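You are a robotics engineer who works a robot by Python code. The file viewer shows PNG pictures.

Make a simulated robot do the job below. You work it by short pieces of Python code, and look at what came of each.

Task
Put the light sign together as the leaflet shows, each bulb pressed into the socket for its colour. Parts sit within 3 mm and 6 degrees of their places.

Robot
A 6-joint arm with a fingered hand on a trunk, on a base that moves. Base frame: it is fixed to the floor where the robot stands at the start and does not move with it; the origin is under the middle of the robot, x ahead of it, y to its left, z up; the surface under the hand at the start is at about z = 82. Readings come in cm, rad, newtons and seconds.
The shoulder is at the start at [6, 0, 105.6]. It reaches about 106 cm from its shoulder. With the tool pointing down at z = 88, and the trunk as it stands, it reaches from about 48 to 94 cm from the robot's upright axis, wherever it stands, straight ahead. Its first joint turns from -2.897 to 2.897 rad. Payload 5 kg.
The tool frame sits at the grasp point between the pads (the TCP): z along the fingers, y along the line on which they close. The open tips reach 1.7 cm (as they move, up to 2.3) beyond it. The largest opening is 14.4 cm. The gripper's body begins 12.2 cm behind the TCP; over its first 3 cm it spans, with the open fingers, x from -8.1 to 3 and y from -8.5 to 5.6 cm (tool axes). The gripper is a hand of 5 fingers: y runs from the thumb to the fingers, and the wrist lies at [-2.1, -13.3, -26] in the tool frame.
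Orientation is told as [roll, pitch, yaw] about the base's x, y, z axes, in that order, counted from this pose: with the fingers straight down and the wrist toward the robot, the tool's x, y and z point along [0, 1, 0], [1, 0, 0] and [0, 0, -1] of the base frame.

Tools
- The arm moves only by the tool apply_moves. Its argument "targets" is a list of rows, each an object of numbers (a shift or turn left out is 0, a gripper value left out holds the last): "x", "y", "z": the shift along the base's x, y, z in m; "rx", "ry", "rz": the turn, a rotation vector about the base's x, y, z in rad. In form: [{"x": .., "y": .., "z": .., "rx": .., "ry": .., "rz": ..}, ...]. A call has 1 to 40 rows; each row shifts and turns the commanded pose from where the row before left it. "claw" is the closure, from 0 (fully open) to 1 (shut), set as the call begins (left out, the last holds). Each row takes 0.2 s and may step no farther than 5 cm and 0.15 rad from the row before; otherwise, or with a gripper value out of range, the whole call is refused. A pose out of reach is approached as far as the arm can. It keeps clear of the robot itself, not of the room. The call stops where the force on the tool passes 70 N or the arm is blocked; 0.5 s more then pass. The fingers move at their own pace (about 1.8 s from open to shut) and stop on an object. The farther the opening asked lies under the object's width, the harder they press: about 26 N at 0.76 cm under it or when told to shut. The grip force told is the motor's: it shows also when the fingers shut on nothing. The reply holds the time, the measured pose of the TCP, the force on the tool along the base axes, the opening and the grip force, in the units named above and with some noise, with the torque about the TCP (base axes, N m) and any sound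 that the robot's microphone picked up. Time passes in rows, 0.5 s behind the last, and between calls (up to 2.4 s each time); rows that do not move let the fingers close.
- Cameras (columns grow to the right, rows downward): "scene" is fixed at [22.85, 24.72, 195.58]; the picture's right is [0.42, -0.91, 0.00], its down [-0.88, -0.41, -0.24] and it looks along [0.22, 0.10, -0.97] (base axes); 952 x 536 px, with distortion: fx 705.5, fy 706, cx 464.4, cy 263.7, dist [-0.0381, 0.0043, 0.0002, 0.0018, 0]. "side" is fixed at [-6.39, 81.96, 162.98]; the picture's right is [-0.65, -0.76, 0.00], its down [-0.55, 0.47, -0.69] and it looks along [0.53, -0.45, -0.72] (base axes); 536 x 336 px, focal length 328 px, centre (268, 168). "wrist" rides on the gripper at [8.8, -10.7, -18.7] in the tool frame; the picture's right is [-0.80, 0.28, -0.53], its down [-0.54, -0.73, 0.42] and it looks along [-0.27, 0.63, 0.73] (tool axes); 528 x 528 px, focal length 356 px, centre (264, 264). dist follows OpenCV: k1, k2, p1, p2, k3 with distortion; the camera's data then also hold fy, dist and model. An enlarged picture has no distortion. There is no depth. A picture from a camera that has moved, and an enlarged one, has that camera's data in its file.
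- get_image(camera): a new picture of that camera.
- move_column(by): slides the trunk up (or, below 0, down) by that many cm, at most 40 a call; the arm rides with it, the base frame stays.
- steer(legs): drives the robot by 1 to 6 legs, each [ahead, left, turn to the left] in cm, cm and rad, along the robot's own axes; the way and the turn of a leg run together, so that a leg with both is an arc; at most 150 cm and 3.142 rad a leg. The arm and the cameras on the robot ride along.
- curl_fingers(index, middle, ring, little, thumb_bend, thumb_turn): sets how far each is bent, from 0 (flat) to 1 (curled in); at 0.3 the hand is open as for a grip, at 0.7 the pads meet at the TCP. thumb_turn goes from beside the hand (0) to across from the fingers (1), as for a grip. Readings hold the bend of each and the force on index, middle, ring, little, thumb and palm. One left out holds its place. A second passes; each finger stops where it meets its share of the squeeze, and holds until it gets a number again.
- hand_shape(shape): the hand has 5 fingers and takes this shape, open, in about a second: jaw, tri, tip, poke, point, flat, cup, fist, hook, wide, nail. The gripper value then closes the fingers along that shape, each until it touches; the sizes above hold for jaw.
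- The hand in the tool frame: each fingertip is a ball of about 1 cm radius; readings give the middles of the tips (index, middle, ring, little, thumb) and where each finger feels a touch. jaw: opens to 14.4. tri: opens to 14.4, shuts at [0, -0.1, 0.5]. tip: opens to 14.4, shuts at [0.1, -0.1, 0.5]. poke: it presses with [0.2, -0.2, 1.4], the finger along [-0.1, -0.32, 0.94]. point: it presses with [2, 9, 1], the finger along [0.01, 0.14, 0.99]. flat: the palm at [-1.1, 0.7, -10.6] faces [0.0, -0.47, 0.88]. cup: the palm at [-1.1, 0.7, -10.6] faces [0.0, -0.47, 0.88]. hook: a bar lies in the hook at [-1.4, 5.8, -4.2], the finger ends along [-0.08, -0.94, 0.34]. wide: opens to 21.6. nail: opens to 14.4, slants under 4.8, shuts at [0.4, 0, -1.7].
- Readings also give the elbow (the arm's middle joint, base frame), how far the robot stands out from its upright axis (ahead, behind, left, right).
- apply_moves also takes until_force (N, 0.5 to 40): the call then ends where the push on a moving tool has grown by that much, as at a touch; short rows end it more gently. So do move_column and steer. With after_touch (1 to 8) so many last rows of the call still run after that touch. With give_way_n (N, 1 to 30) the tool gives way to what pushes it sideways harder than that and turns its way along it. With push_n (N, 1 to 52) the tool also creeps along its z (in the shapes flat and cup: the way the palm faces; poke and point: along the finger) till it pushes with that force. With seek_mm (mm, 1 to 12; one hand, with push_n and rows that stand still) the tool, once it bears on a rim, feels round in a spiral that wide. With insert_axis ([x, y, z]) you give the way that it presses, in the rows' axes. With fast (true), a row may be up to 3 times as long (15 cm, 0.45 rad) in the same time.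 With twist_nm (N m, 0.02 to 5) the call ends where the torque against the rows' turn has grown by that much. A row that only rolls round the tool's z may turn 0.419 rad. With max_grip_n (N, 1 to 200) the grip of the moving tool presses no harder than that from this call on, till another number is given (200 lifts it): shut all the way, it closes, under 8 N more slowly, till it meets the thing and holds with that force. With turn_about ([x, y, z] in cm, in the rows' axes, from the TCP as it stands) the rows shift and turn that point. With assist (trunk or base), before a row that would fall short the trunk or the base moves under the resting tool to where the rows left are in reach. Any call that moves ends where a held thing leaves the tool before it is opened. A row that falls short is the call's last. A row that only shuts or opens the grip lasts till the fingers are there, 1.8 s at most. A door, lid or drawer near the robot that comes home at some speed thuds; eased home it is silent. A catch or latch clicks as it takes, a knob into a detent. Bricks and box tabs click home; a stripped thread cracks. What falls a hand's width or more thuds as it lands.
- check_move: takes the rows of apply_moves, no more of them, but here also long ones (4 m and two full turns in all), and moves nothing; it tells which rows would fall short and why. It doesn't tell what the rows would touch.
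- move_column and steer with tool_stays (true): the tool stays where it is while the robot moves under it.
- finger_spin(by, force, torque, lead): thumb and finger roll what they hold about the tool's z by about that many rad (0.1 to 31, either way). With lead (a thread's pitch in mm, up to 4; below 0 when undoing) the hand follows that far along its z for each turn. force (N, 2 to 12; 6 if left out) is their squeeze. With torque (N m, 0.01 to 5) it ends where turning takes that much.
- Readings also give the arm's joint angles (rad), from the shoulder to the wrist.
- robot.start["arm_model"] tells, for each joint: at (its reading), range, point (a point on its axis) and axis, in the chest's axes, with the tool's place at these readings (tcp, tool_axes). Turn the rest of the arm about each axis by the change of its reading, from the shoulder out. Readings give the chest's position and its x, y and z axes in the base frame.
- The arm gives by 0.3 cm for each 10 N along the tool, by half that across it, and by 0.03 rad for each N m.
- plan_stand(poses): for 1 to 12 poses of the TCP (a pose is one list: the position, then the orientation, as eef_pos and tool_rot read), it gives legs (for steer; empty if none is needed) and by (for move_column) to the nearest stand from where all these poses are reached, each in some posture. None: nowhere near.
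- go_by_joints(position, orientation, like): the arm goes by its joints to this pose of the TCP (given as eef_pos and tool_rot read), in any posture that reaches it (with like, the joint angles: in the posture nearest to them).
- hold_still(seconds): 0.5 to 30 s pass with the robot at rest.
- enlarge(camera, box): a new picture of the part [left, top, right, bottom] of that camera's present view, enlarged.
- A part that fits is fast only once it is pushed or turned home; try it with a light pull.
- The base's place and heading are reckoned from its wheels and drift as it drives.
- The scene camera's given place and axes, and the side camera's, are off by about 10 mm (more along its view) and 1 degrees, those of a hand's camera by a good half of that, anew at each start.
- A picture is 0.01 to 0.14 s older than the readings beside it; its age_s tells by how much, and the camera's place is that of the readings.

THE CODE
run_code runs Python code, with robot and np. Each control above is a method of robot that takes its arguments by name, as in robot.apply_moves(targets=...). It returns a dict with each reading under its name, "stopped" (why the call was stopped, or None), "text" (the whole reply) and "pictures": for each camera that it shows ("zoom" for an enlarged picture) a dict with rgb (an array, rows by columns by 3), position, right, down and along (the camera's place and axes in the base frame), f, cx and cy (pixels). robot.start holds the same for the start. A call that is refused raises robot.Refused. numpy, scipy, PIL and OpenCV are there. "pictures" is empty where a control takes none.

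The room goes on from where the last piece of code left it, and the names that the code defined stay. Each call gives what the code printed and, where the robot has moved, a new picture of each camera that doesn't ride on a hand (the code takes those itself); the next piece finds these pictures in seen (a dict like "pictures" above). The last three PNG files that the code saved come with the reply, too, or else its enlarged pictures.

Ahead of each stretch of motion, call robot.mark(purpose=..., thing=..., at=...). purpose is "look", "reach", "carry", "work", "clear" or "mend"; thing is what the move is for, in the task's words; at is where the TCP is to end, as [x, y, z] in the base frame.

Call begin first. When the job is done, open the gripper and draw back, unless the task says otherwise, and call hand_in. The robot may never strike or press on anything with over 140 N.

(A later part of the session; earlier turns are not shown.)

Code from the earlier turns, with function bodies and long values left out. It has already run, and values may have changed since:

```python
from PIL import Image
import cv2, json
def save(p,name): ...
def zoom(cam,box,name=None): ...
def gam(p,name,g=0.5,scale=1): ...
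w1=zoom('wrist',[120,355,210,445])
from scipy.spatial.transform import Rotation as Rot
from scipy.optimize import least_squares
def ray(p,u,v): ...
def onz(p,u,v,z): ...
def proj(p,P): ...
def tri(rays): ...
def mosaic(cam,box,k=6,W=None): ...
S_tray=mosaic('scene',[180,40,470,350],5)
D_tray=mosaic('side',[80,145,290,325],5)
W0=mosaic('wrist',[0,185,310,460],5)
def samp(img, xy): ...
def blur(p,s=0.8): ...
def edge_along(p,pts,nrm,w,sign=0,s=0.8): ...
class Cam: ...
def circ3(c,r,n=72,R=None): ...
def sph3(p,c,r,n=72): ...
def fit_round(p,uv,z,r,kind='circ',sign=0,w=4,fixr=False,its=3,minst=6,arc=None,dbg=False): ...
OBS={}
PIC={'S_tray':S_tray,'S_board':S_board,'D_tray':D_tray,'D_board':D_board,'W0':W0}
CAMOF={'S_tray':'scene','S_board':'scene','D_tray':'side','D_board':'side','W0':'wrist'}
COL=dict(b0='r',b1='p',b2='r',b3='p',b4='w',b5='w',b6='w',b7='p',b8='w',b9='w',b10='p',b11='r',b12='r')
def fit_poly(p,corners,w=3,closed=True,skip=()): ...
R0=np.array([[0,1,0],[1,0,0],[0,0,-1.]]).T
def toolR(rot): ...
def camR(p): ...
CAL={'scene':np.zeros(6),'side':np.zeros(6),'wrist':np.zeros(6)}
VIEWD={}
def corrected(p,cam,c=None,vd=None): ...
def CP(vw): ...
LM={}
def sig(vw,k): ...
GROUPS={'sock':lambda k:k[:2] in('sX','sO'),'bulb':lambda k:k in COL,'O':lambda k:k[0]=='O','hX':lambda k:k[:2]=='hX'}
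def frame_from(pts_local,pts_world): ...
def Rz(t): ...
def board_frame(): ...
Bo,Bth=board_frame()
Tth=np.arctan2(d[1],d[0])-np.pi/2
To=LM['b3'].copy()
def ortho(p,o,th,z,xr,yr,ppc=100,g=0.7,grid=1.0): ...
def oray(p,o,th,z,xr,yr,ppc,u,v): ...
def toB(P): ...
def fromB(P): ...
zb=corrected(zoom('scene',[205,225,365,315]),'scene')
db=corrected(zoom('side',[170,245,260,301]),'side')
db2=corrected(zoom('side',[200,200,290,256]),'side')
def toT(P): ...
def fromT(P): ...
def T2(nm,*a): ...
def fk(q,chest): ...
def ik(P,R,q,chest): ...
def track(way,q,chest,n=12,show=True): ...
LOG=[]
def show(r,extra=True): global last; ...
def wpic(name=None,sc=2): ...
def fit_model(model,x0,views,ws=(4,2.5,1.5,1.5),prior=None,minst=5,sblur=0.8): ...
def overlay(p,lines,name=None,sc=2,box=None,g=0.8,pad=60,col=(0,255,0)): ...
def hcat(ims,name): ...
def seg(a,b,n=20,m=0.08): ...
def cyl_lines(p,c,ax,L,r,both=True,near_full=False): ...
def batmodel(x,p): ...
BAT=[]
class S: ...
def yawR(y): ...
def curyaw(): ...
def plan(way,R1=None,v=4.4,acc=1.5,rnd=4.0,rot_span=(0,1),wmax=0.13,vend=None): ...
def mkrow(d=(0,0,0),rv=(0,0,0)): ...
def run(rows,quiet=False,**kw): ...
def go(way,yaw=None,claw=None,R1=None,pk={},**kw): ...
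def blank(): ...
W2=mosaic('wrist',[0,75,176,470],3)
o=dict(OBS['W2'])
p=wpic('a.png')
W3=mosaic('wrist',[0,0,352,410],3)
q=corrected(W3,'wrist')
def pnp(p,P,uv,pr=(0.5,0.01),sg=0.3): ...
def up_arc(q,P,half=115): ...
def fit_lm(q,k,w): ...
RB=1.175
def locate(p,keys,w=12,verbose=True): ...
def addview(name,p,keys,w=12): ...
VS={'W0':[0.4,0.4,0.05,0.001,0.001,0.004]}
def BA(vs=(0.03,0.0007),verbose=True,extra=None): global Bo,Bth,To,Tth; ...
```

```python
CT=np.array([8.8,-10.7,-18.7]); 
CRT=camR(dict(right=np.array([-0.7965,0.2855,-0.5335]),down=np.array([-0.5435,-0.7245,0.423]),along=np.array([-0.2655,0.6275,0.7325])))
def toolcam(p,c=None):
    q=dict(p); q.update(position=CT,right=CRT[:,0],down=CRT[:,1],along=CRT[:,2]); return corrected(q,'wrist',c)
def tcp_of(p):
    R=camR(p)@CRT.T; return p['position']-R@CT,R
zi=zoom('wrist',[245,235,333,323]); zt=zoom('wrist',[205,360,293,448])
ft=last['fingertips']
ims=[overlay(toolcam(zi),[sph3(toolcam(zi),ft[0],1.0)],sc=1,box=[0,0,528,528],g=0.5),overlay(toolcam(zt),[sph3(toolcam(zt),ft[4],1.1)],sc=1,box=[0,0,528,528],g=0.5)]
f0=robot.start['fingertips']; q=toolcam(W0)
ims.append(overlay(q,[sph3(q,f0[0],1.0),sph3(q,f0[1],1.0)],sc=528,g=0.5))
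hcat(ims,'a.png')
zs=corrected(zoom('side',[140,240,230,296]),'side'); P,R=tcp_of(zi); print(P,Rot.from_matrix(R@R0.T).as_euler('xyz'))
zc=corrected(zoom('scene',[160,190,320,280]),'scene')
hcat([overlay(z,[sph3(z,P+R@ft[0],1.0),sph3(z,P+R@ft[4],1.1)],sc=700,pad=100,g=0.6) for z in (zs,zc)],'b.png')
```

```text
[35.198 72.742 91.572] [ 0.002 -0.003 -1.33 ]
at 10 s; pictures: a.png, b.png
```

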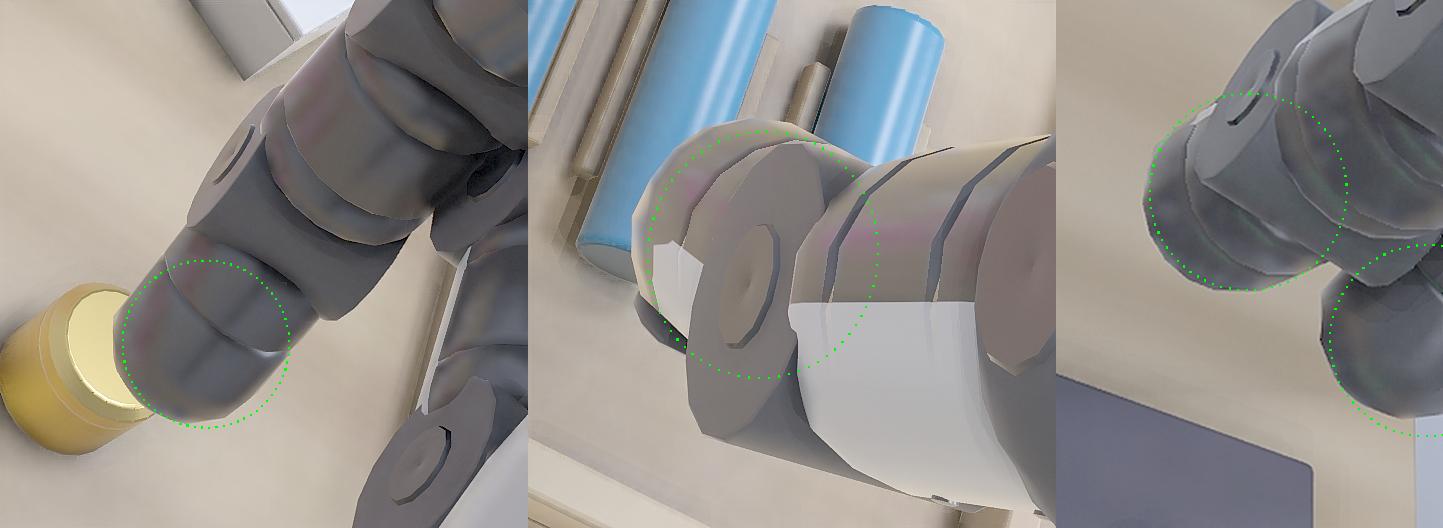

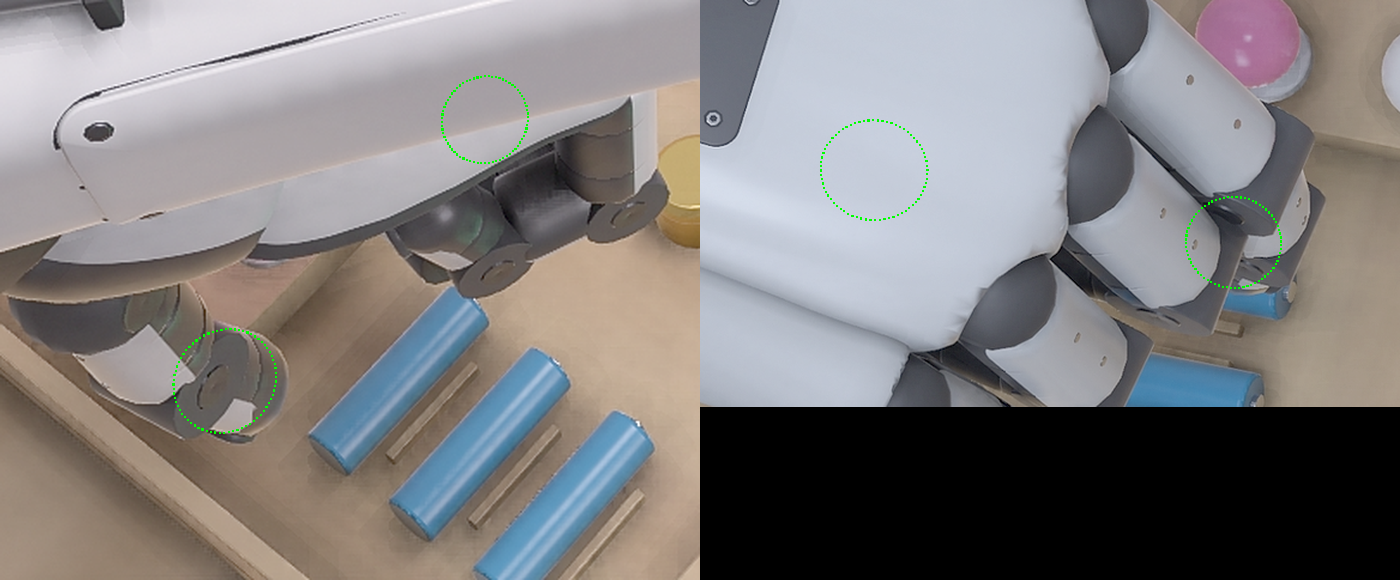

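```python
TIPOBS=[]
def fit_tip(p,c,r,arc,w=14,shift=(0,0)):
    q=toolcam(p); a=fit_round(q,proj(q,c)+shift,c[2],r,kind='sph',w=w,its=6,arc=arc,minst=4); print(a, a[0]-proj(q,c)); return a
a=fit_tip(zi,ft[0],0.97,(55,200),shift=(-6,-6)); TIPOBS.append((zi,ft[0],a[0]))
q=toolcam(zi); im1=overlay(q,[sph3(q,onz(q,*a[0],ft[0][2]),a[1])],sc=1,box=[0,0,528,528],g=0.5)
a=fit_tip(zt,ft[4],1.15,(160,275),shift=(-9,-5)); TIPOBS.append((zt,ft[4],a[0]))
q=toolcam(zt); im2=overlay(q,[sph3(q,onz(q,*a[0],ft[4][2]),a[1])],sc=1,box=[0,0,528,528],g=0.5)
a=fit_tip(W0,f0[0],1.0,(70,215),w=8,shift=(-3,0)); TIPOBS.append((W0,f0[0],a[0]))
q=toolcam(W0); im3=overlay(q,[sph3(q,onz(q,*a[0],f0[0][2]),a[1])],sc=528,g=0.5)
hcat([im1,im2,im3],'a.png')
def tipx(cal,vd,P):
    return np.concatenate([(proj(toolcam(p,cal['wrist']),c)-uv)/(p['f']/25*0.05) for p,c,uv in TIPOBS])
BA(extra=tipx); print(tipx(CAL,None,None))
```

```text
(array([192.881, 341.347]), np.float64(0.9654866389382141), np.float64(0.4682500629460254), 19) [-12.975  -2.524]
(array([219.743, 241.411]), np.float64(1.103624719832332), np.float64(0.6710165843732594), 13) [-15.425 -10.9  ]
(array([1415.189,  302.73 ]), np.float64(0.9323586742964574), np.float64(0.256034500264438), 25) [-7.586  4.961]
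S_tray rms px 0.11 
S_board rms px 0.03 
D_tray rms px 0.15 
D_board rms px 0.02 
W0 rms px 0.02 [-0.177  0.064  0.038  0.116 -0.34   0.807]
S_board2 rms px 0.03 
W2 rms px 0.13 [ 0.006  0.005 -0.     0.147  0.03  -0.095]
W3 rms px 0.17 [-0.006 -0.006 -0.014  0.051  0.24  -0.015]
scene [  0.177  -0.676  -0.042   8.211 -10.172  -3.461] [0.2   0.141 0.2   1.184 1.146 2.54 ]
side [-0.163 -0.19  -0.521 -2.822 -1.334 -3.347] [0.212 0.095 0.169 0.729 1.97  1.936]
wrist [  0.017  -0.134  -0.202 -13.873  -0.582  -4.826] [0.041 0.065 0.123 1.595 1.343 2.002]
sXc [60.226  9.653 85.318] [0.151 0.141 0.141]
b3 [48.774 63.645 85.608] [0.039 0.066 0.136]
Bth 16.72 Tth 13.73 pitch 4.5163
[ 0.015  0.392  0.473  0.517 -0.74  -1.008]
at 10 s; pictures: a.png
```

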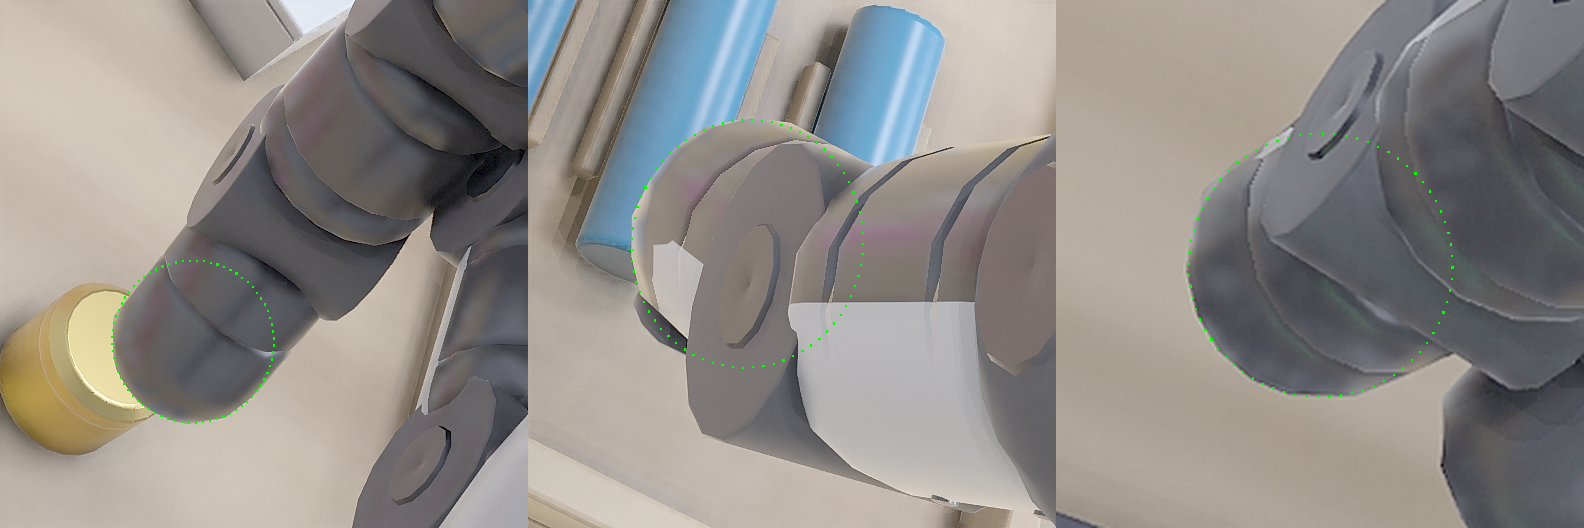

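```python
def onx(p,u,v,x):
    o,d=ray(p,u,v); return o+d*(x-o[0])/d[0]
q=toolcam(zt); print('thumb IP',[onx(q,222,286,x) for x in (1.1,1.25)],'nail ends',onx(q,108,297,0.3),onx(q,150,350,0.3))
q=toolcam(zi); print('index DIP',[onx(q,236,152,x) for x in (0.95,1.1)])
def recorr(p,cam,raw):
    q=dict(p); q.update({k:raw[k] for k in ('position','right','down','along')}); return corrected(q,cam)
zb=recorr(zb,'scene',S_tray); db=recorr(db,'side',D_tray); db2=recorr(db2,'side',D_tray); zs=recorr(zs,'side',D_tray)
q3=CP('W3')
BAT=[]
for tx in [-10.3,-13.1,-15.9]:
    x,e=fit_model(batmodel,[*fromT([tx,12.04,-2.31]),Tth+np.pi/2,0,4.9,0.71],[zb,db]+([q3] if tx>-11 else []),ws=(3,2,1.5),prior=[1,1,1,1,0.001,1,1]); BAT.append(x); print(x,toT(x[:3]),np.degrees(x[3]-Tth),e)
def wall(x,p):
    return [seg(fromT([-12,x[0],x[2]]),fromT([-2,x[0],x[2]]),40),seg(fromT([-12,x[1],x[2]]),fromT([-2,x[1],x[2]]),40)]
x,e=fit_model(wall,[16.95,17.5,-1.85],[q3,CP('S_tray'),CP('D_tray')],ws=(4,3,2,1.5),minst=3); print('wall',x,e)
hcat([overlay(p,wall(x,p),sc=600,pad=60) for p in (q3,CP('S_tray'),CP('D_tray'))],'a.png')
P,R=tcp_of(zi)
ipj=onx(toolcam(zt),222,286,1.15); ipj[0]=0
overlay(zs,[sph3(zs,P+R@ft[4],1.1),sph3(zs,P+R@ipj,1.1)],'b.png',sc=800,pad=50,g=0.6)
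```

```text
thumb IP [array([ 1.1  , -5.378, -2.389]), array([ 1.25 , -5.48 , -2.706])] nail ends [ 0.3   -4.662  1.745] [ 0.3   -5.319  0.348]
index DIP [array([ 0.95 ,  5.611, -0.982]), array([ 1.1  ,  5.304, -1.319])]
[35.885 72.893 83.307  1.809 -0.     4.882  0.709] [-10.325  12.043  -2.301] 89.91700167072692 (0.23, 200, 221)
[33.157 72.227 83.296  1.81  -0.     4.887  0.708] [-13.133  12.044  -2.312] 89.96327199429172 (0.17, 140, 150)
[30.425 71.556 83.299  1.809 -0.     4.887  0.708] [-15.946  12.041  -2.309] 89.92245687809178 (0.17, 141, 150)
wall [16.975 17.53  -1.855] (0.12, 208, 208)
at 10 s; pictures: a.png, b.png
```

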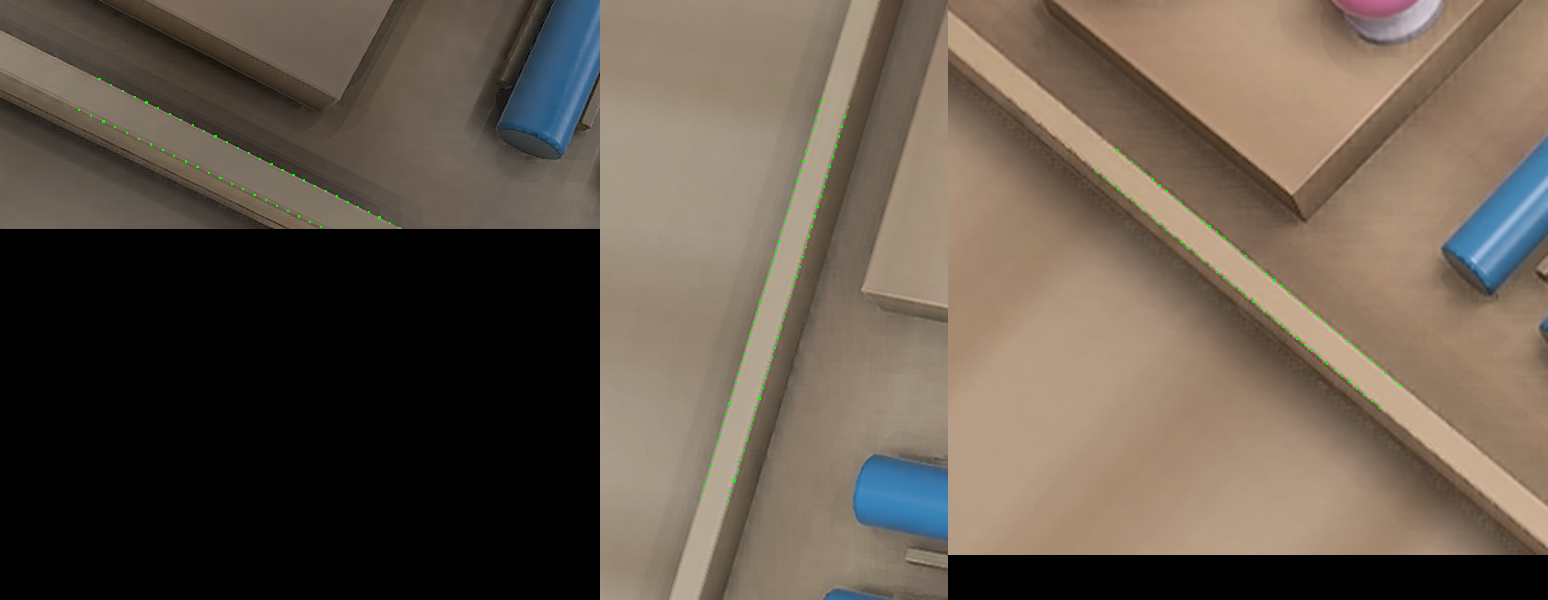

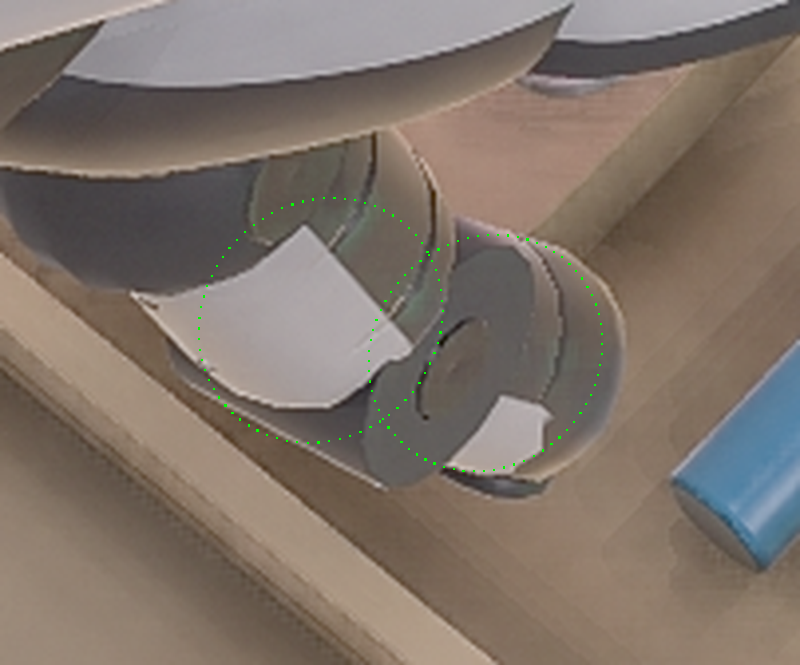

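```python
qt=corrected(zt,'wrist',vd=VIEWD['W3']); qi=corrected(zi,'wrist',vd=VIEWD['W3'])
def arcpts(p,c,r,a0,a1,n=24):
    d=np.array(c)-p['position'];L=np.linalg.norm(d);d=d/L
    e1=p['right']-d*(d@p['right']); e1/=np.linalg.norm(e1); e2=np.cross(d,e1)
    a=np.radians(np.linspace(a0,a1,n))
    return p['position']+d*(L-r*r/L)+r*np.sqrt(1-r*r/L/L)*(np.outer(np.cos(a),e1)+np.outer(np.sin(a),e2))
qt['wscale']=2.5; qt['id']='w'; zs['id']='s'
def thm(x,p): return [arcpts(p,x[:3],x[3],*((165,280) if p['id']=='w' else (-50,55)))]
c0=P+R@ft[4]
for rr in (1.1,1.15):
    x,e=fit_model(thm,[*(c0+[-0.1,-0.1,-0.1]),rr],[qt,zs],ws=(6,4,2,1.5),prior=[1,1,1,0.001]); print(x,e,'tool offset',R.T@(x[:3]-c0))
hcat([overlay(p,thm(x,p),sc=600,pad=40,g=0.6) for p in (qt,zs)],'a.png')
```

```text
[34.141 76.646 90.963  1.1  ] (0.25, 42, 48) tool offset [-0.068  0.105  0.287]
[34.12  76.688 91.092  1.15 ] (0.28, 45, 52) tool offset [-0.078  0.059  0.159]
at 10 s; pictures: a.png
```

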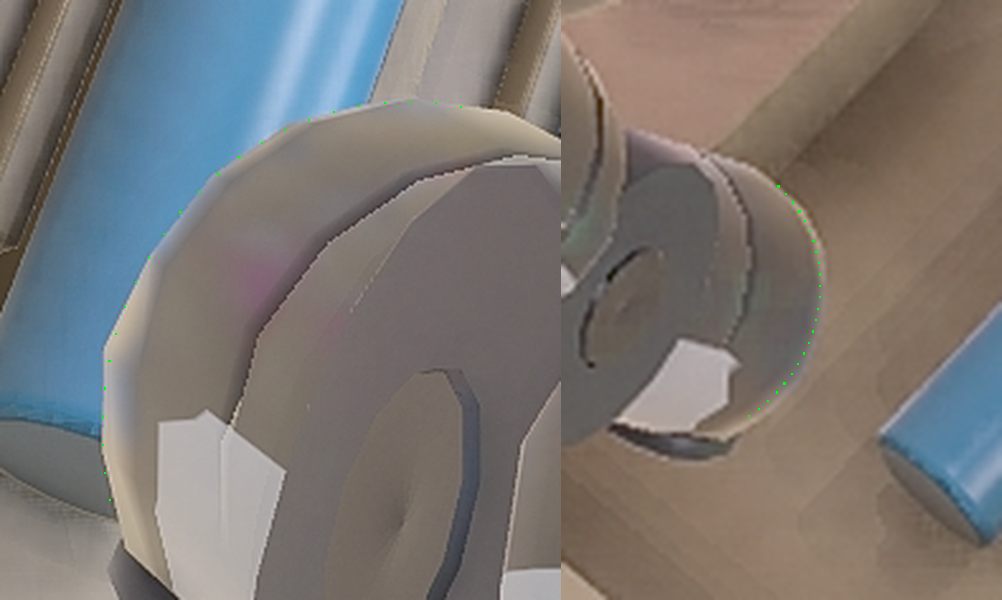

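```python
robot.mark(purpose='reach',thing='battery',at=[36.0,72.5,84.1])
tg=fromT([-10.325,11.60,0]); tg[2]=85.7
go([tg+[0,0,2],tg],yaw=-76.27,pk=dict(rnd=2,v=2.5,acc=0.8))
zw=corrected(zoom('wrist',[190,260,366,436]),'wrist'); P,R=tcp_of(zoom('wrist',[0,0,528,528])); print(P,toT(P),Rot.from_matrix(R@R0.T).as_euler('xyz'))
zs=corrected(zoom('side',[155,245,245,301]),'side')
x,e=fit_model(batmodel,BAT[0],[zw],ws=(8,4,2,1.5),prior=[1,1,0.001,0.1,0.001,0.01,0.01]); print('battery seen - model',x-BAT[0],e)
ft=last['fingertips']
hcat([overlay(z,batmodel(BAT[0],z)+[sph3(z,P+R@ft[0],1.0),sph3(z,P+R@ft[4],1.15)],sc=700,pad=60,g=0.7) for z in (zw,zs)],'a.png')
```

```text
t 12.2 pos [35.89, 72.54, 85.53] rot [0.003, -0.002, -1.327] F [0.9, -0.4, 0.3] T [-0.01, 0.0, -0.03] w 5.93 gf 0.0 stopped: None
  tips [-0.02, 4.02, 0.53] [-0.03, -4.15, 0.31] mid [-1.3, -0.5, -6.66] ff [0.0, 0.0, 0.0, 0.0, 0.1, 0.1] q [-1.122, 0.894, 0.0, 0.82, -1.396, 2.487, 1.431]
   {"joints allow a turn about the tool's z of": [0.175, -2.094]}
   cmd [35.99  72.462 85.7  ] yaw -76.27 rows 6
[35.834 72.62  85.611] [-10.439  11.791   0.002] [ 0.001 -0.001 -1.329]
battery seen - model [-0.064  0.078 -0.     0.001  0.    -0.164  0.016] (0.11, 60, 66)
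at 12 s; pictures: scene, side, a.png
```

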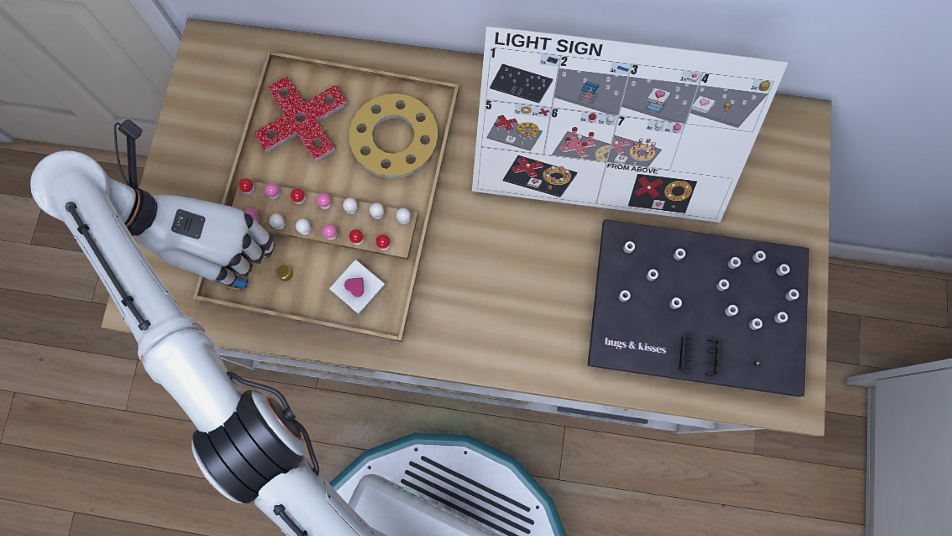

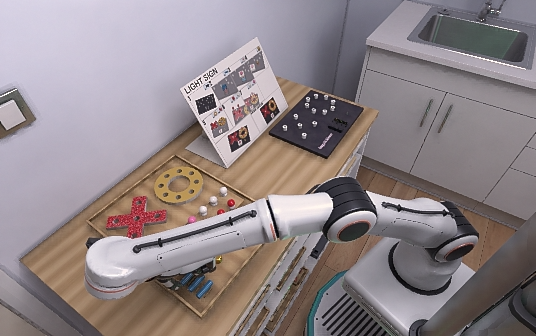

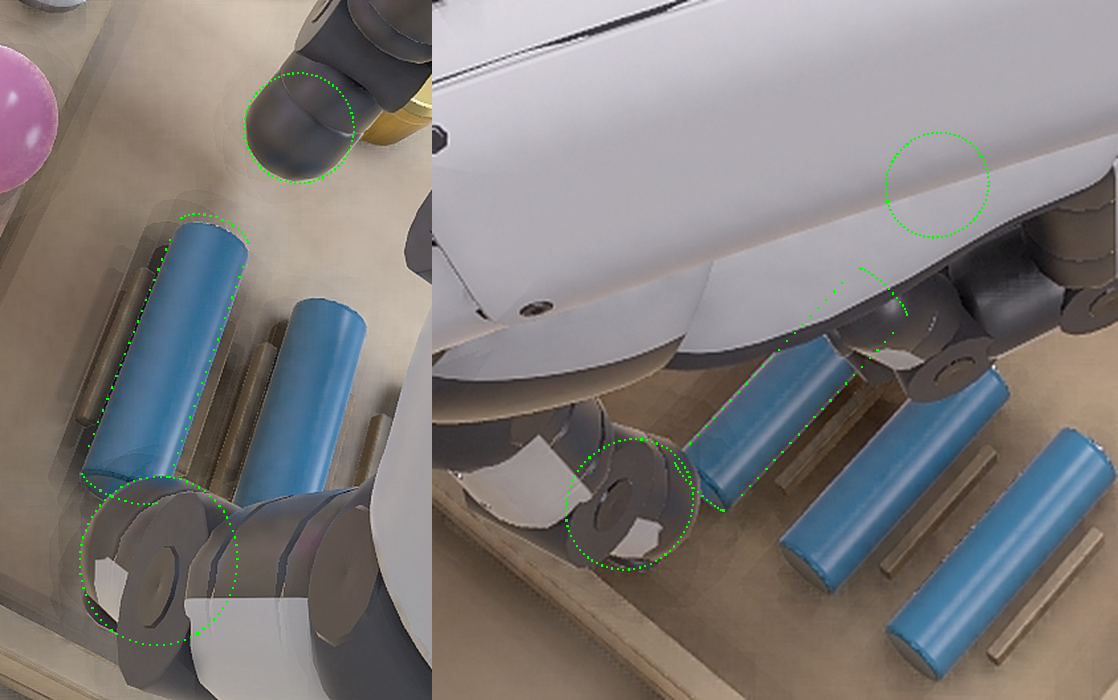

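```python
W4=mosaic('wrist',[0,20,330,400],3); W4['last']=last
q4=addview('W4',W4,list(COL)+['O2','O3','O4','O5','O1'])
def true_tcp(q):
    c=CAL['wrist']; Rc=CRT@Rot.from_rotvec(c[3:]).as_matrix(); pc=CT+CRT@c[:3]
    R=camR(q)@Rc.T; return q['position']-R@pc,R
def eul(R): return Rot.from_matrix(R@R0.T).as_euler('xyz')
P4,R4=true_tcp(q4); print(P4,toT(P4),eul(R4))
BA(extra=tipx,vs=(0.05,0.001))
P4,R4=true_tcp(CP('W4')); print(P4,toT(P4),eul(R4))
for l in LOG[-4:]: print(l['eef_pos'],l['tool_rot'],l['chest position'],l['robot x, y, heading'],fk(l['joint angles'],np.array(l['chest position']))[0])
blank()
```

```text
located with ['b0', 'b1', 'b2', 'b3', 'b4', 'b5', 'b6', 'b7', 'b8', 'b9', 'b10', 'b11', 'b12', 'O4', 'O5'] rms 0.25 corr [ 0.121 -0.082  0.118  0.956  0.732 -0.411]
[35.936 72.559 85.721] [-10.355  11.707   0.113] [ 0.001  0.    -1.329]
S_tray rms px 0.13 
S_board rms px 0.03 
D_tray rms px 0.15 
D_board rms px 0.02 
W0 rms px 0.02 [-0.085 -0.008  0.031  0.189 -0.26   0.822]
S_board2 rms px 0.03 
W2 rms px 0.14 [ 0.004  0.01  -0.013  0.216  0.281 -0.149]
W3 rms px 0.15 [-0.065  0.032 -0.06  -0.117  0.072  0.077]
W4 rms px 0.18 [ 0.055 -0.045  0.035  0.12   0.27  -0.105]
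scene [  0.222  -0.728  -0.202   7.735 -10.389  -4.989] [0.206 0.15  0.227 1.182 1.172 2.685]
side [-0.078 -0.164 -0.648 -2.759 -2.205 -4.581] [0.214 0.102 0.189 0.728 2.066 2.04 ]
wrist [  0.022  -0.126  -0.24  -13.299  -1.083  -6.191] [0.041 0.065 0.126 1.659 1.393 2.106]
sXc [60.315  9.604 85.252] [0.162 0.162 0.14 ]
b3 [48.753 63.68  85.55 ] [0.048 0.074 0.136]
Bth 16.81 Tth 13.83 pitch 4.5239
[35.883 72.578 85.646] [-10.37   11.717   0.095] [ 0.001 -0.001 -1.329]
[46.42, 19.76, 93.88] [-0.003, 0.0, -0.002] [-6.3, 20.55, 94.62] [-5.89, 20.53, 0.001] [46.211 19.702 94.073]
[40.81, 47.9, 98.05] [-0.003, 0.004, -0.559] [-6.27, 20.62, 94.58] [-5.89, 20.53, 0.001] [40.797 47.812 98.038]
[35.14, 72.79, 91.53] [0.0, -0.004, -1.33] [-6.15, 20.77, 94.68] [-5.89, 20.53, 0.001] [35.212 72.656 91.675]
[35.89, 72.54, 85.53] [0.003, -0.002, -1.327] [-6.15, 20.78, 94.68] [-5.89, 20.53, -0.001] [35.983 72.447 85.834]
at 12 s; pictures: n.png
```

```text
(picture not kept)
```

```python
def dT(d): return Rz(Tth)@np.array(d,float)
def dB(d): return Rz(Bth)@np.array(d,float)
rows=[mkrow(dT([0.045,-0.12,-0.3])),mkrow([0,0,-0.35]),mkrow([0,0,-0.25]),mkrow([0,0,-0.2])]+[mkrow(dT([0,-0.012,-0.1]))]*8
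r=run(rows,until_force=2.5); print(r['text'])
def wlocate(keys,box=[0,20,330,400],k=2,w=10):
    p=mosaic('wrist',box,k); q,o,x=locate(p,keys,w,verbose=False); P,R=true_tcp(q)
    print('true tcp',P,'T',toT(P),'B',toB(P),'rot',np.degrees(eul(R)),'n',len(o),'corr',x*[1,1,1,1e3,1e3,1e3]); return q,P,R,p
def samepose(z,q):
    z=dict(z); z.update({k:q[k] for k in ('position','right','down','along')}); return z
q,P,R,_=wlocate(list(COL))
zw=samepose(zoom('wrist',[190,260,366,436]),q); zs=corrected(zoom('side',[155,245,245,301]),'side'); ft=last['fingertips']
b=[*fromT([-10.325,12.04,-2.305]),Tth+np.pi/2,0,4.885,0.708]
hcat([overlay(z,batmodel(b,z)+[sph3(z,P+R@ft[0],1.0),sph3(z,P+R@ft[4],1.15)],sc=700,pad=60,g=0.7) for z in (zw,zs)],'a.png')
```

```text
t 14.6 pos [35.92, 72.3, 84.45] rot [0.003, -0.004, -1.327] F [0.4, -0.5, 1.5] T [-0.02, -0.02, 0.01] w 5.94 gf 0.1 stopped: stopped in row 9: the force on the tool changed by as much as was asked; the commanded pose now lies on the row's line, as far along as the tool got
  tips [-0.02, 4.02, 0.53] [-0.03, -4.15, 0.31] mid [-1.3, -0.5, -6.66] ff [0.9, 0.0, 0.0, 0.0, 0.1, 0.0] q [-1.122, 0.888, 0.0, 0.86, -1.347, 2.424, 1.492]
   {'touch': [[0.41, 4.44, 1.78], None, None, None, None], "joints allow a turn about the tool's z of": [0.175, -2.094], 'stopped in row 9': "the force on the tool changed by as much as was asked; the commanded pose now lies on the row's line, as far along as the tool got"}
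   cmd [36.085 72.263 83.8  ] yaw -76.27 rows 12
t: 14.6
eef_pos: [35.92, 72.3, 84.45]
tool_rot: [0.003, -0.004, -1.327]
wrist_force: [0.4, -0.5, 1.5]
wrist_torque: [-0.02, -0.02, 0.01]
grip_width: 5.94
finger_force: 0.1
shape: tip
bend: [0.53, 0.93, 0.95, 0.96, 0.54, 1.0]
finger forces: [0.9, 0.0, 0.0, 0.0, 0.1, 0.0]
fingertips: [[-0.02, 4.02, 0.53], [-1.3, -0.5, -6.66], [-3.48, -1.04, -7.76], [-5.22, -1.16, -8.87], [-0.03, -4.15, 0.31]]
touch: [[0.41, 4.44, 1.78], -, -, -, -]
joint angles: [-1.122, 0.888, 0.0, 0.86, -1.347, 2.424, 1.492]
elbow: [12.69, 47.49, 114.03]
joints allow a turn about the tool's z of: [0.175, -2.094]
trunk travel left (down, up): [-35.5, 23.5]
robot x, y, heading: [-5.89, 20.53, -0.001]
stands out: [49.4, 31.9, 70.2, 31.9]
chest position: [-6.15, 20.77, 94.68]
chest axes: [[1.0, 0.0008, -0.0006], [-0.0008, 1.0, -0.0022], [0.0006, 0.0022, 1.0]]
stopped in row 9: the force on the tool changed by as much as was asked; the commanded pose now lies on the row's line, as far along as the tool got
true tcp [35.916 72.311 84.385] T [-10.401  11.45   -1.166] B [-5.225 67.083 -0.867] rot [  0.239  -0.097 -76.15 ] n 13 corr [-0.095 -0.142 -0.077  1.583 -2.682 -0.087]
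at 15 s; pictures: scene, side, a.png
```

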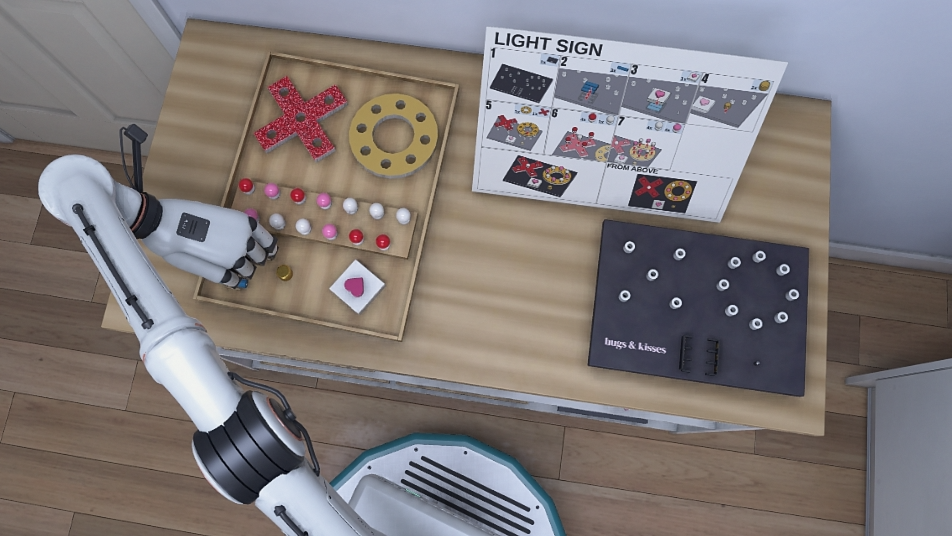

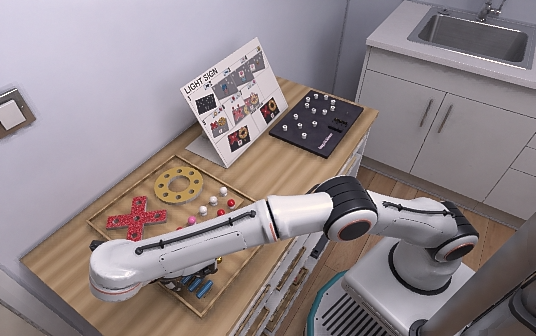

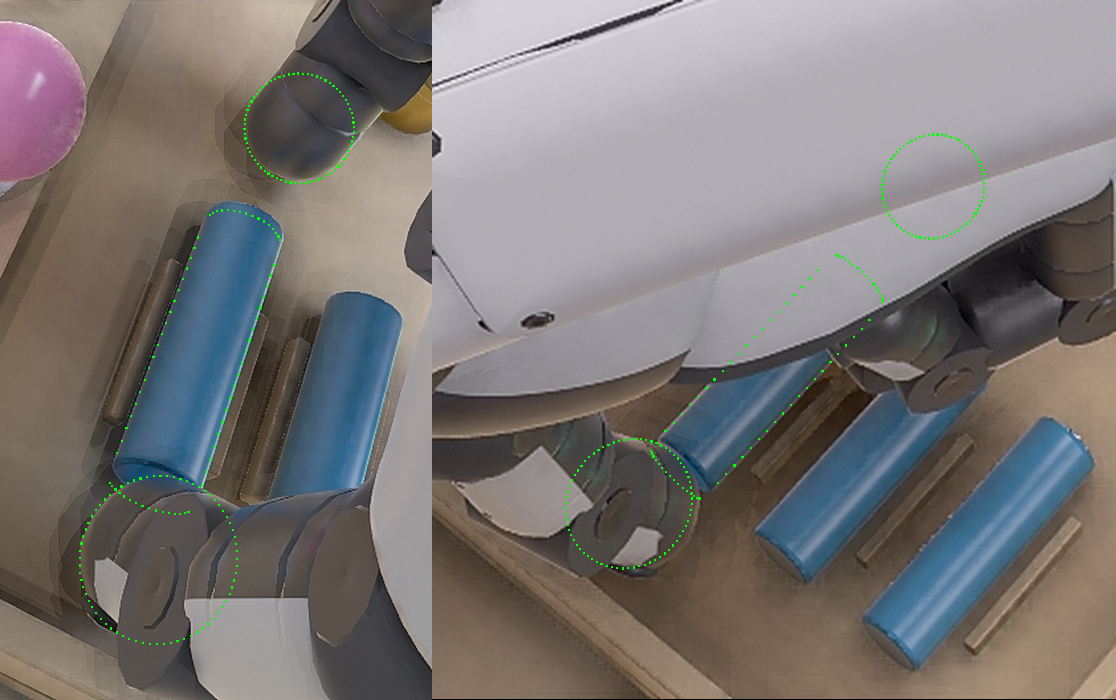

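```python
S.pos=P.copy()
r=run([mkrow([0,0,0.04])],claw=1.0,max_grip_n=8)
if r['finger_force']<3: r=run([mkrow()]*3)
print(r['fingertips'],r['bend'])
zw=zoom('wrist',[190,260,366,436]); 
if 4.4<r['grip_width']<5.3:
    robot.mark(purpose='carry',thing='battery',at=[53.4,-1.5,86.5])
    r=run([mkrow([0,0,0.4]),mkrow([0,0,0.9]),mkrow([0,0,1.2]),mkrow([0,0,0.8])])
zw2=zoom('wrist',[190,260,366,436])
hcat([Image.fromarray(z['rgb']) for z in (zw,zw2)],'a.png')
```

```text
t 15.7 pos [35.9, 72.29, 84.45] rot [0.001, -0.002, -1.327] F [-0.4, 0.5, 0.3] T [-0.03, -0.03, -0.02] w 4.63 gf 7.7 stopped: None
  tips [0.06, 3.13, 0.56] [0.02, -3.37, 0.41] mid [-1.2, -0.52, -7.12] ff [6.3, 0.0, 0.0, 0.0, 5.9, 0.0] q [-1.121, 0.887, 0.0, 0.862, -1.344, 2.423, 1.492]
   {'touch': [[0.12, 2.53, 0.61], None, None, None, [-0.01, -2.55, 0.38]], "joints allow a turn about the tool's z of": [0.175, -2.094]}
   cmd [35.916 72.311 84.425] yaw -76.27 rows 1
[[0.06, 3.13, 0.56], [-1.2, -0.52, -7.12], [-3.5, -1.01, -8.03], [-5.12, -1.03, -9.07], [0.02, -3.37, 0.41]] [0.58, 0.95, 0.96, 0.98, 0.57, 1.0]
t 16.9 pos [35.94, 72.42, 87.81] rot [0.003, -0.002, -1.326] F [1.1, 0.1, 0.1] T [0.03, 0.04, -0.02] w 4.54 gf 7.6 stopped: None
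  tips [0.06, 3.18, 0.58] [0.02, -3.37, 0.41] mid [-1.23, -0.3, -8.3] ff [7.0, 0.0, 0.1, 0.0, 7.0, 0.0] q [-1.121, 0.885, 0.0, 0.782, -1.475, 2.576, 1.339]
   {'touch': [[0.01, 2.37, 0.61], None, None, None, [0.01, -2.48, 0.37]], "joints allow a turn about the tool's z of": [0.0, -2.094]}
   cmd [35.916 72.311 87.725] yaw -76.27 rows 4
at 17 s; pictures: scene, side, a.png
```

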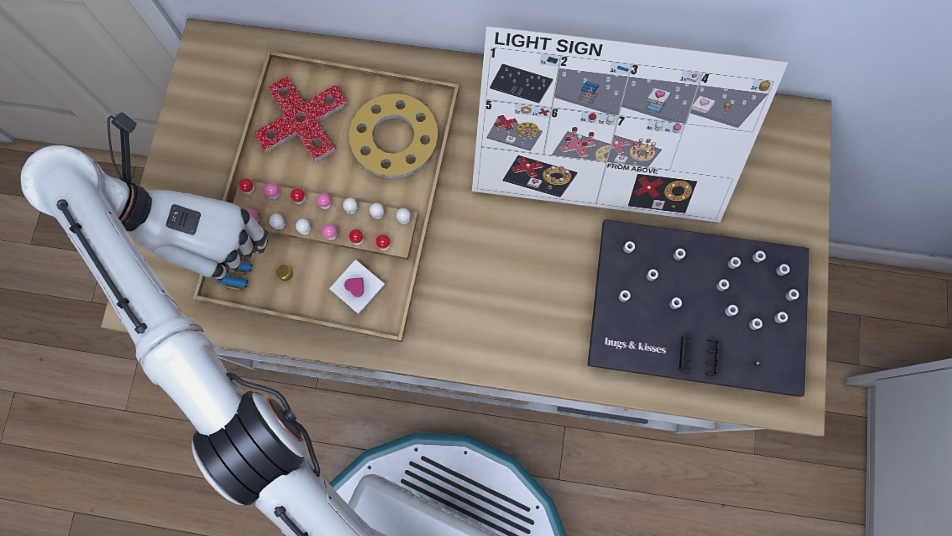

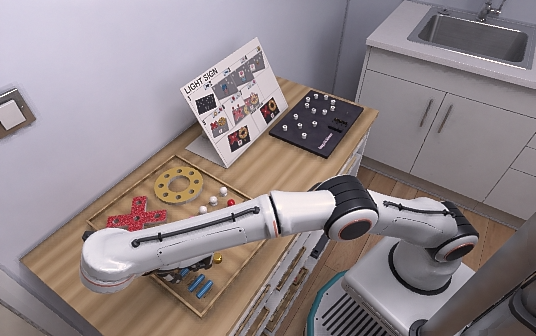

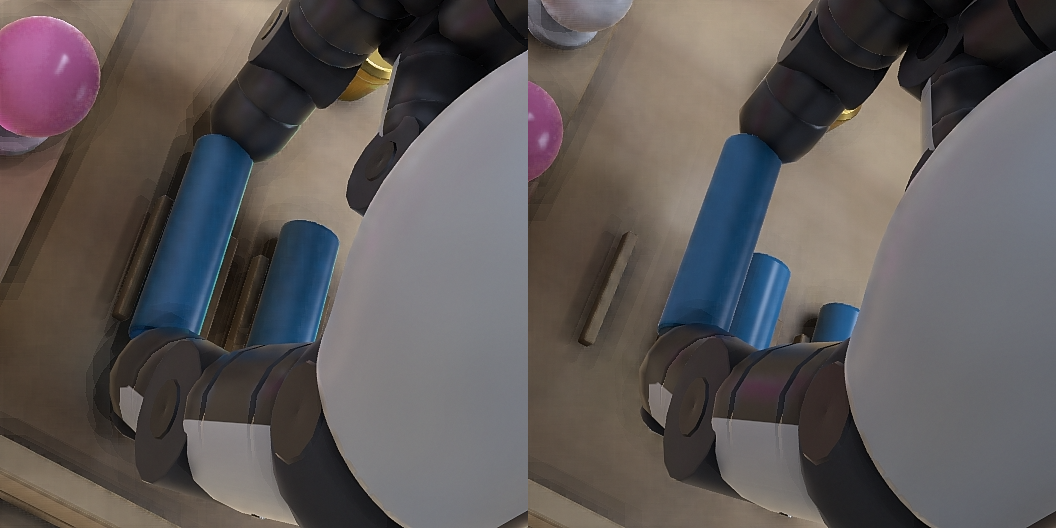

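```python
def holder_lines(x,p):
    # x: cx,cy,dth,zwall,zdiv,pitch,yin,yout,divhalf,ydivin  (board frame)
    cx,cy,dth,zw_,zd,pit,yin,yout,dh,ydi=x
    F=lambda a:fromB(Rz(dth)@np.array(a,float)+[cx,cy,0]); out=[]
    cam=toB(p['position'])-[cx,cy,0]
    for s in(1,-1):
        # far-side silhouette edge of each wall's top and its lit near edge
        out.append(seg(F([-2.6,s*yin,zw_]),F([2.6,s*yin,zw_]),24)); out.append(seg(F([-2.6,s*yout,zw_]),F([2.6,s*yout,zw_]),24))
        for i in(-1.5,-0.5,0.5,1.5):
            if s*cam[1]>0 and p.get('steep',True)==False: continue
            y1=2.45 if s*cam[1]<0 else 2.2
            for t in(1,-1): out.append(seg(F([i*pit+t*dh,s*ydi,zd]),F([i*pit+t*dh,s*y1,zd]),8))
    return out
w1c=corrected(w1,'wrist',vd=VIEWD['W0']); sb=CP('S_board2'); dbd=CP('D_board'); dbd['steep']=False; w1c['wscale']=1.5
H0=[-11.85,-8.53,0,-0.15,-0.7,1.84,2.61,2.88,0.14,1.22]
HB,e=fit_model(holder_lines,H0,[w1c,sb,dbd],ws=(2.5,2,1.5,1.5),minst=2.5,prior=[1,1,0.001,1,1,1,1,1,1,0.01]); print(HB,e)
hcat([overlay(p,holder_lines(HB,p),sc=520,pad=20,g=0.5) for p in (w1c,sb,dbd)],'a.png')
qt=toolcam(zw2)
bt,e=fit_model(lambda x,p:batmodel(x,p)[:3],[0.05,-0.05,1.15,np.pi/2,0,4.885,0.708],[qt],ws=(6,3,2,1.5),prior=[1,1,0.02,0.1,0.01,0.001,0.001]); print('battery in tool',bt,np.degrees(bt[3:5]),e)
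overlay(qt,batmodel(bt,qt),'b.png',sc=500)
```

```text
[-11.876  -8.558  -0.     -0.153  -0.68    1.838   2.615   2.901   0.121   1.22 ] (0.23, 459, 529)
battery in tool [ 0.077 -0.043  1.148  1.556  0.007  4.885  0.72 ] [89.13   0.408] (0.15, 44, 53)
at 17 s; pictures: a.png, b.png
```

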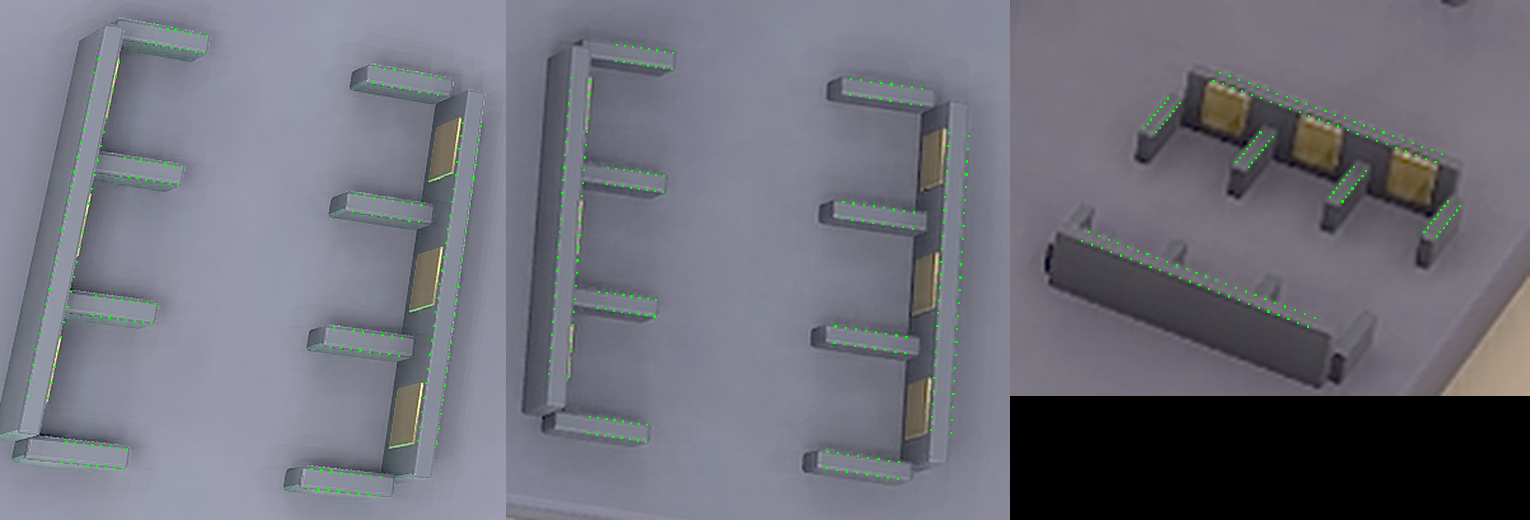

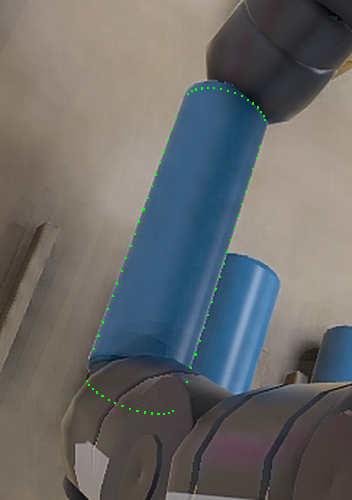

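```python
def slot(i): return np.array([HB[0]+i*HB[5],HB[1],0])
yaw=np.degrees(Bth)-90-0.9
tg=fromB(slot(-1)+[0,0,2.7])-yawR(yaw)@[0.08,0.03,0]
go([[37.5,64,91.5],tg+[-1,6,4],tg],yaw=yaw,pk=dict(rnd=4))
SOCK=[k for k in LM if k[:2] in('sX','sO')]
W5=mosaic('wrist',[0,20,330,400],3); W5['last']=last
save(W5,'a.png')
```

```text
t 22.1 pos [49.63, -2.58, 87.86] rot [0.0, -0.001, -1.287] F [-0.8, -1.1, 0.5] T [-0.03, 0.0, 0.02] w 4.45 gf 8.2 stopped: None
  tips [0.06, 3.18, 0.58] [0.02, -3.37, 0.41] mid [-1.23, -0.3, -8.3] ff [6.8, 0.1, 0.0, 0.0, 6.7, 0.0] q [0.244, 0.094, 0.0, 1.96, -1.018, 1.026, 1.197]
   {'touch': [[0.01, 2.37, 0.58], None, None, None, [0.01, -2.5, 0.5]], "joints allow a turn about the tool's z of": [3.142, -0.698]}
   cmd [49.575 -2.547 87.952] yaw -74.09 rows 21
at 22 s; pictures: scene, side, a.png
```

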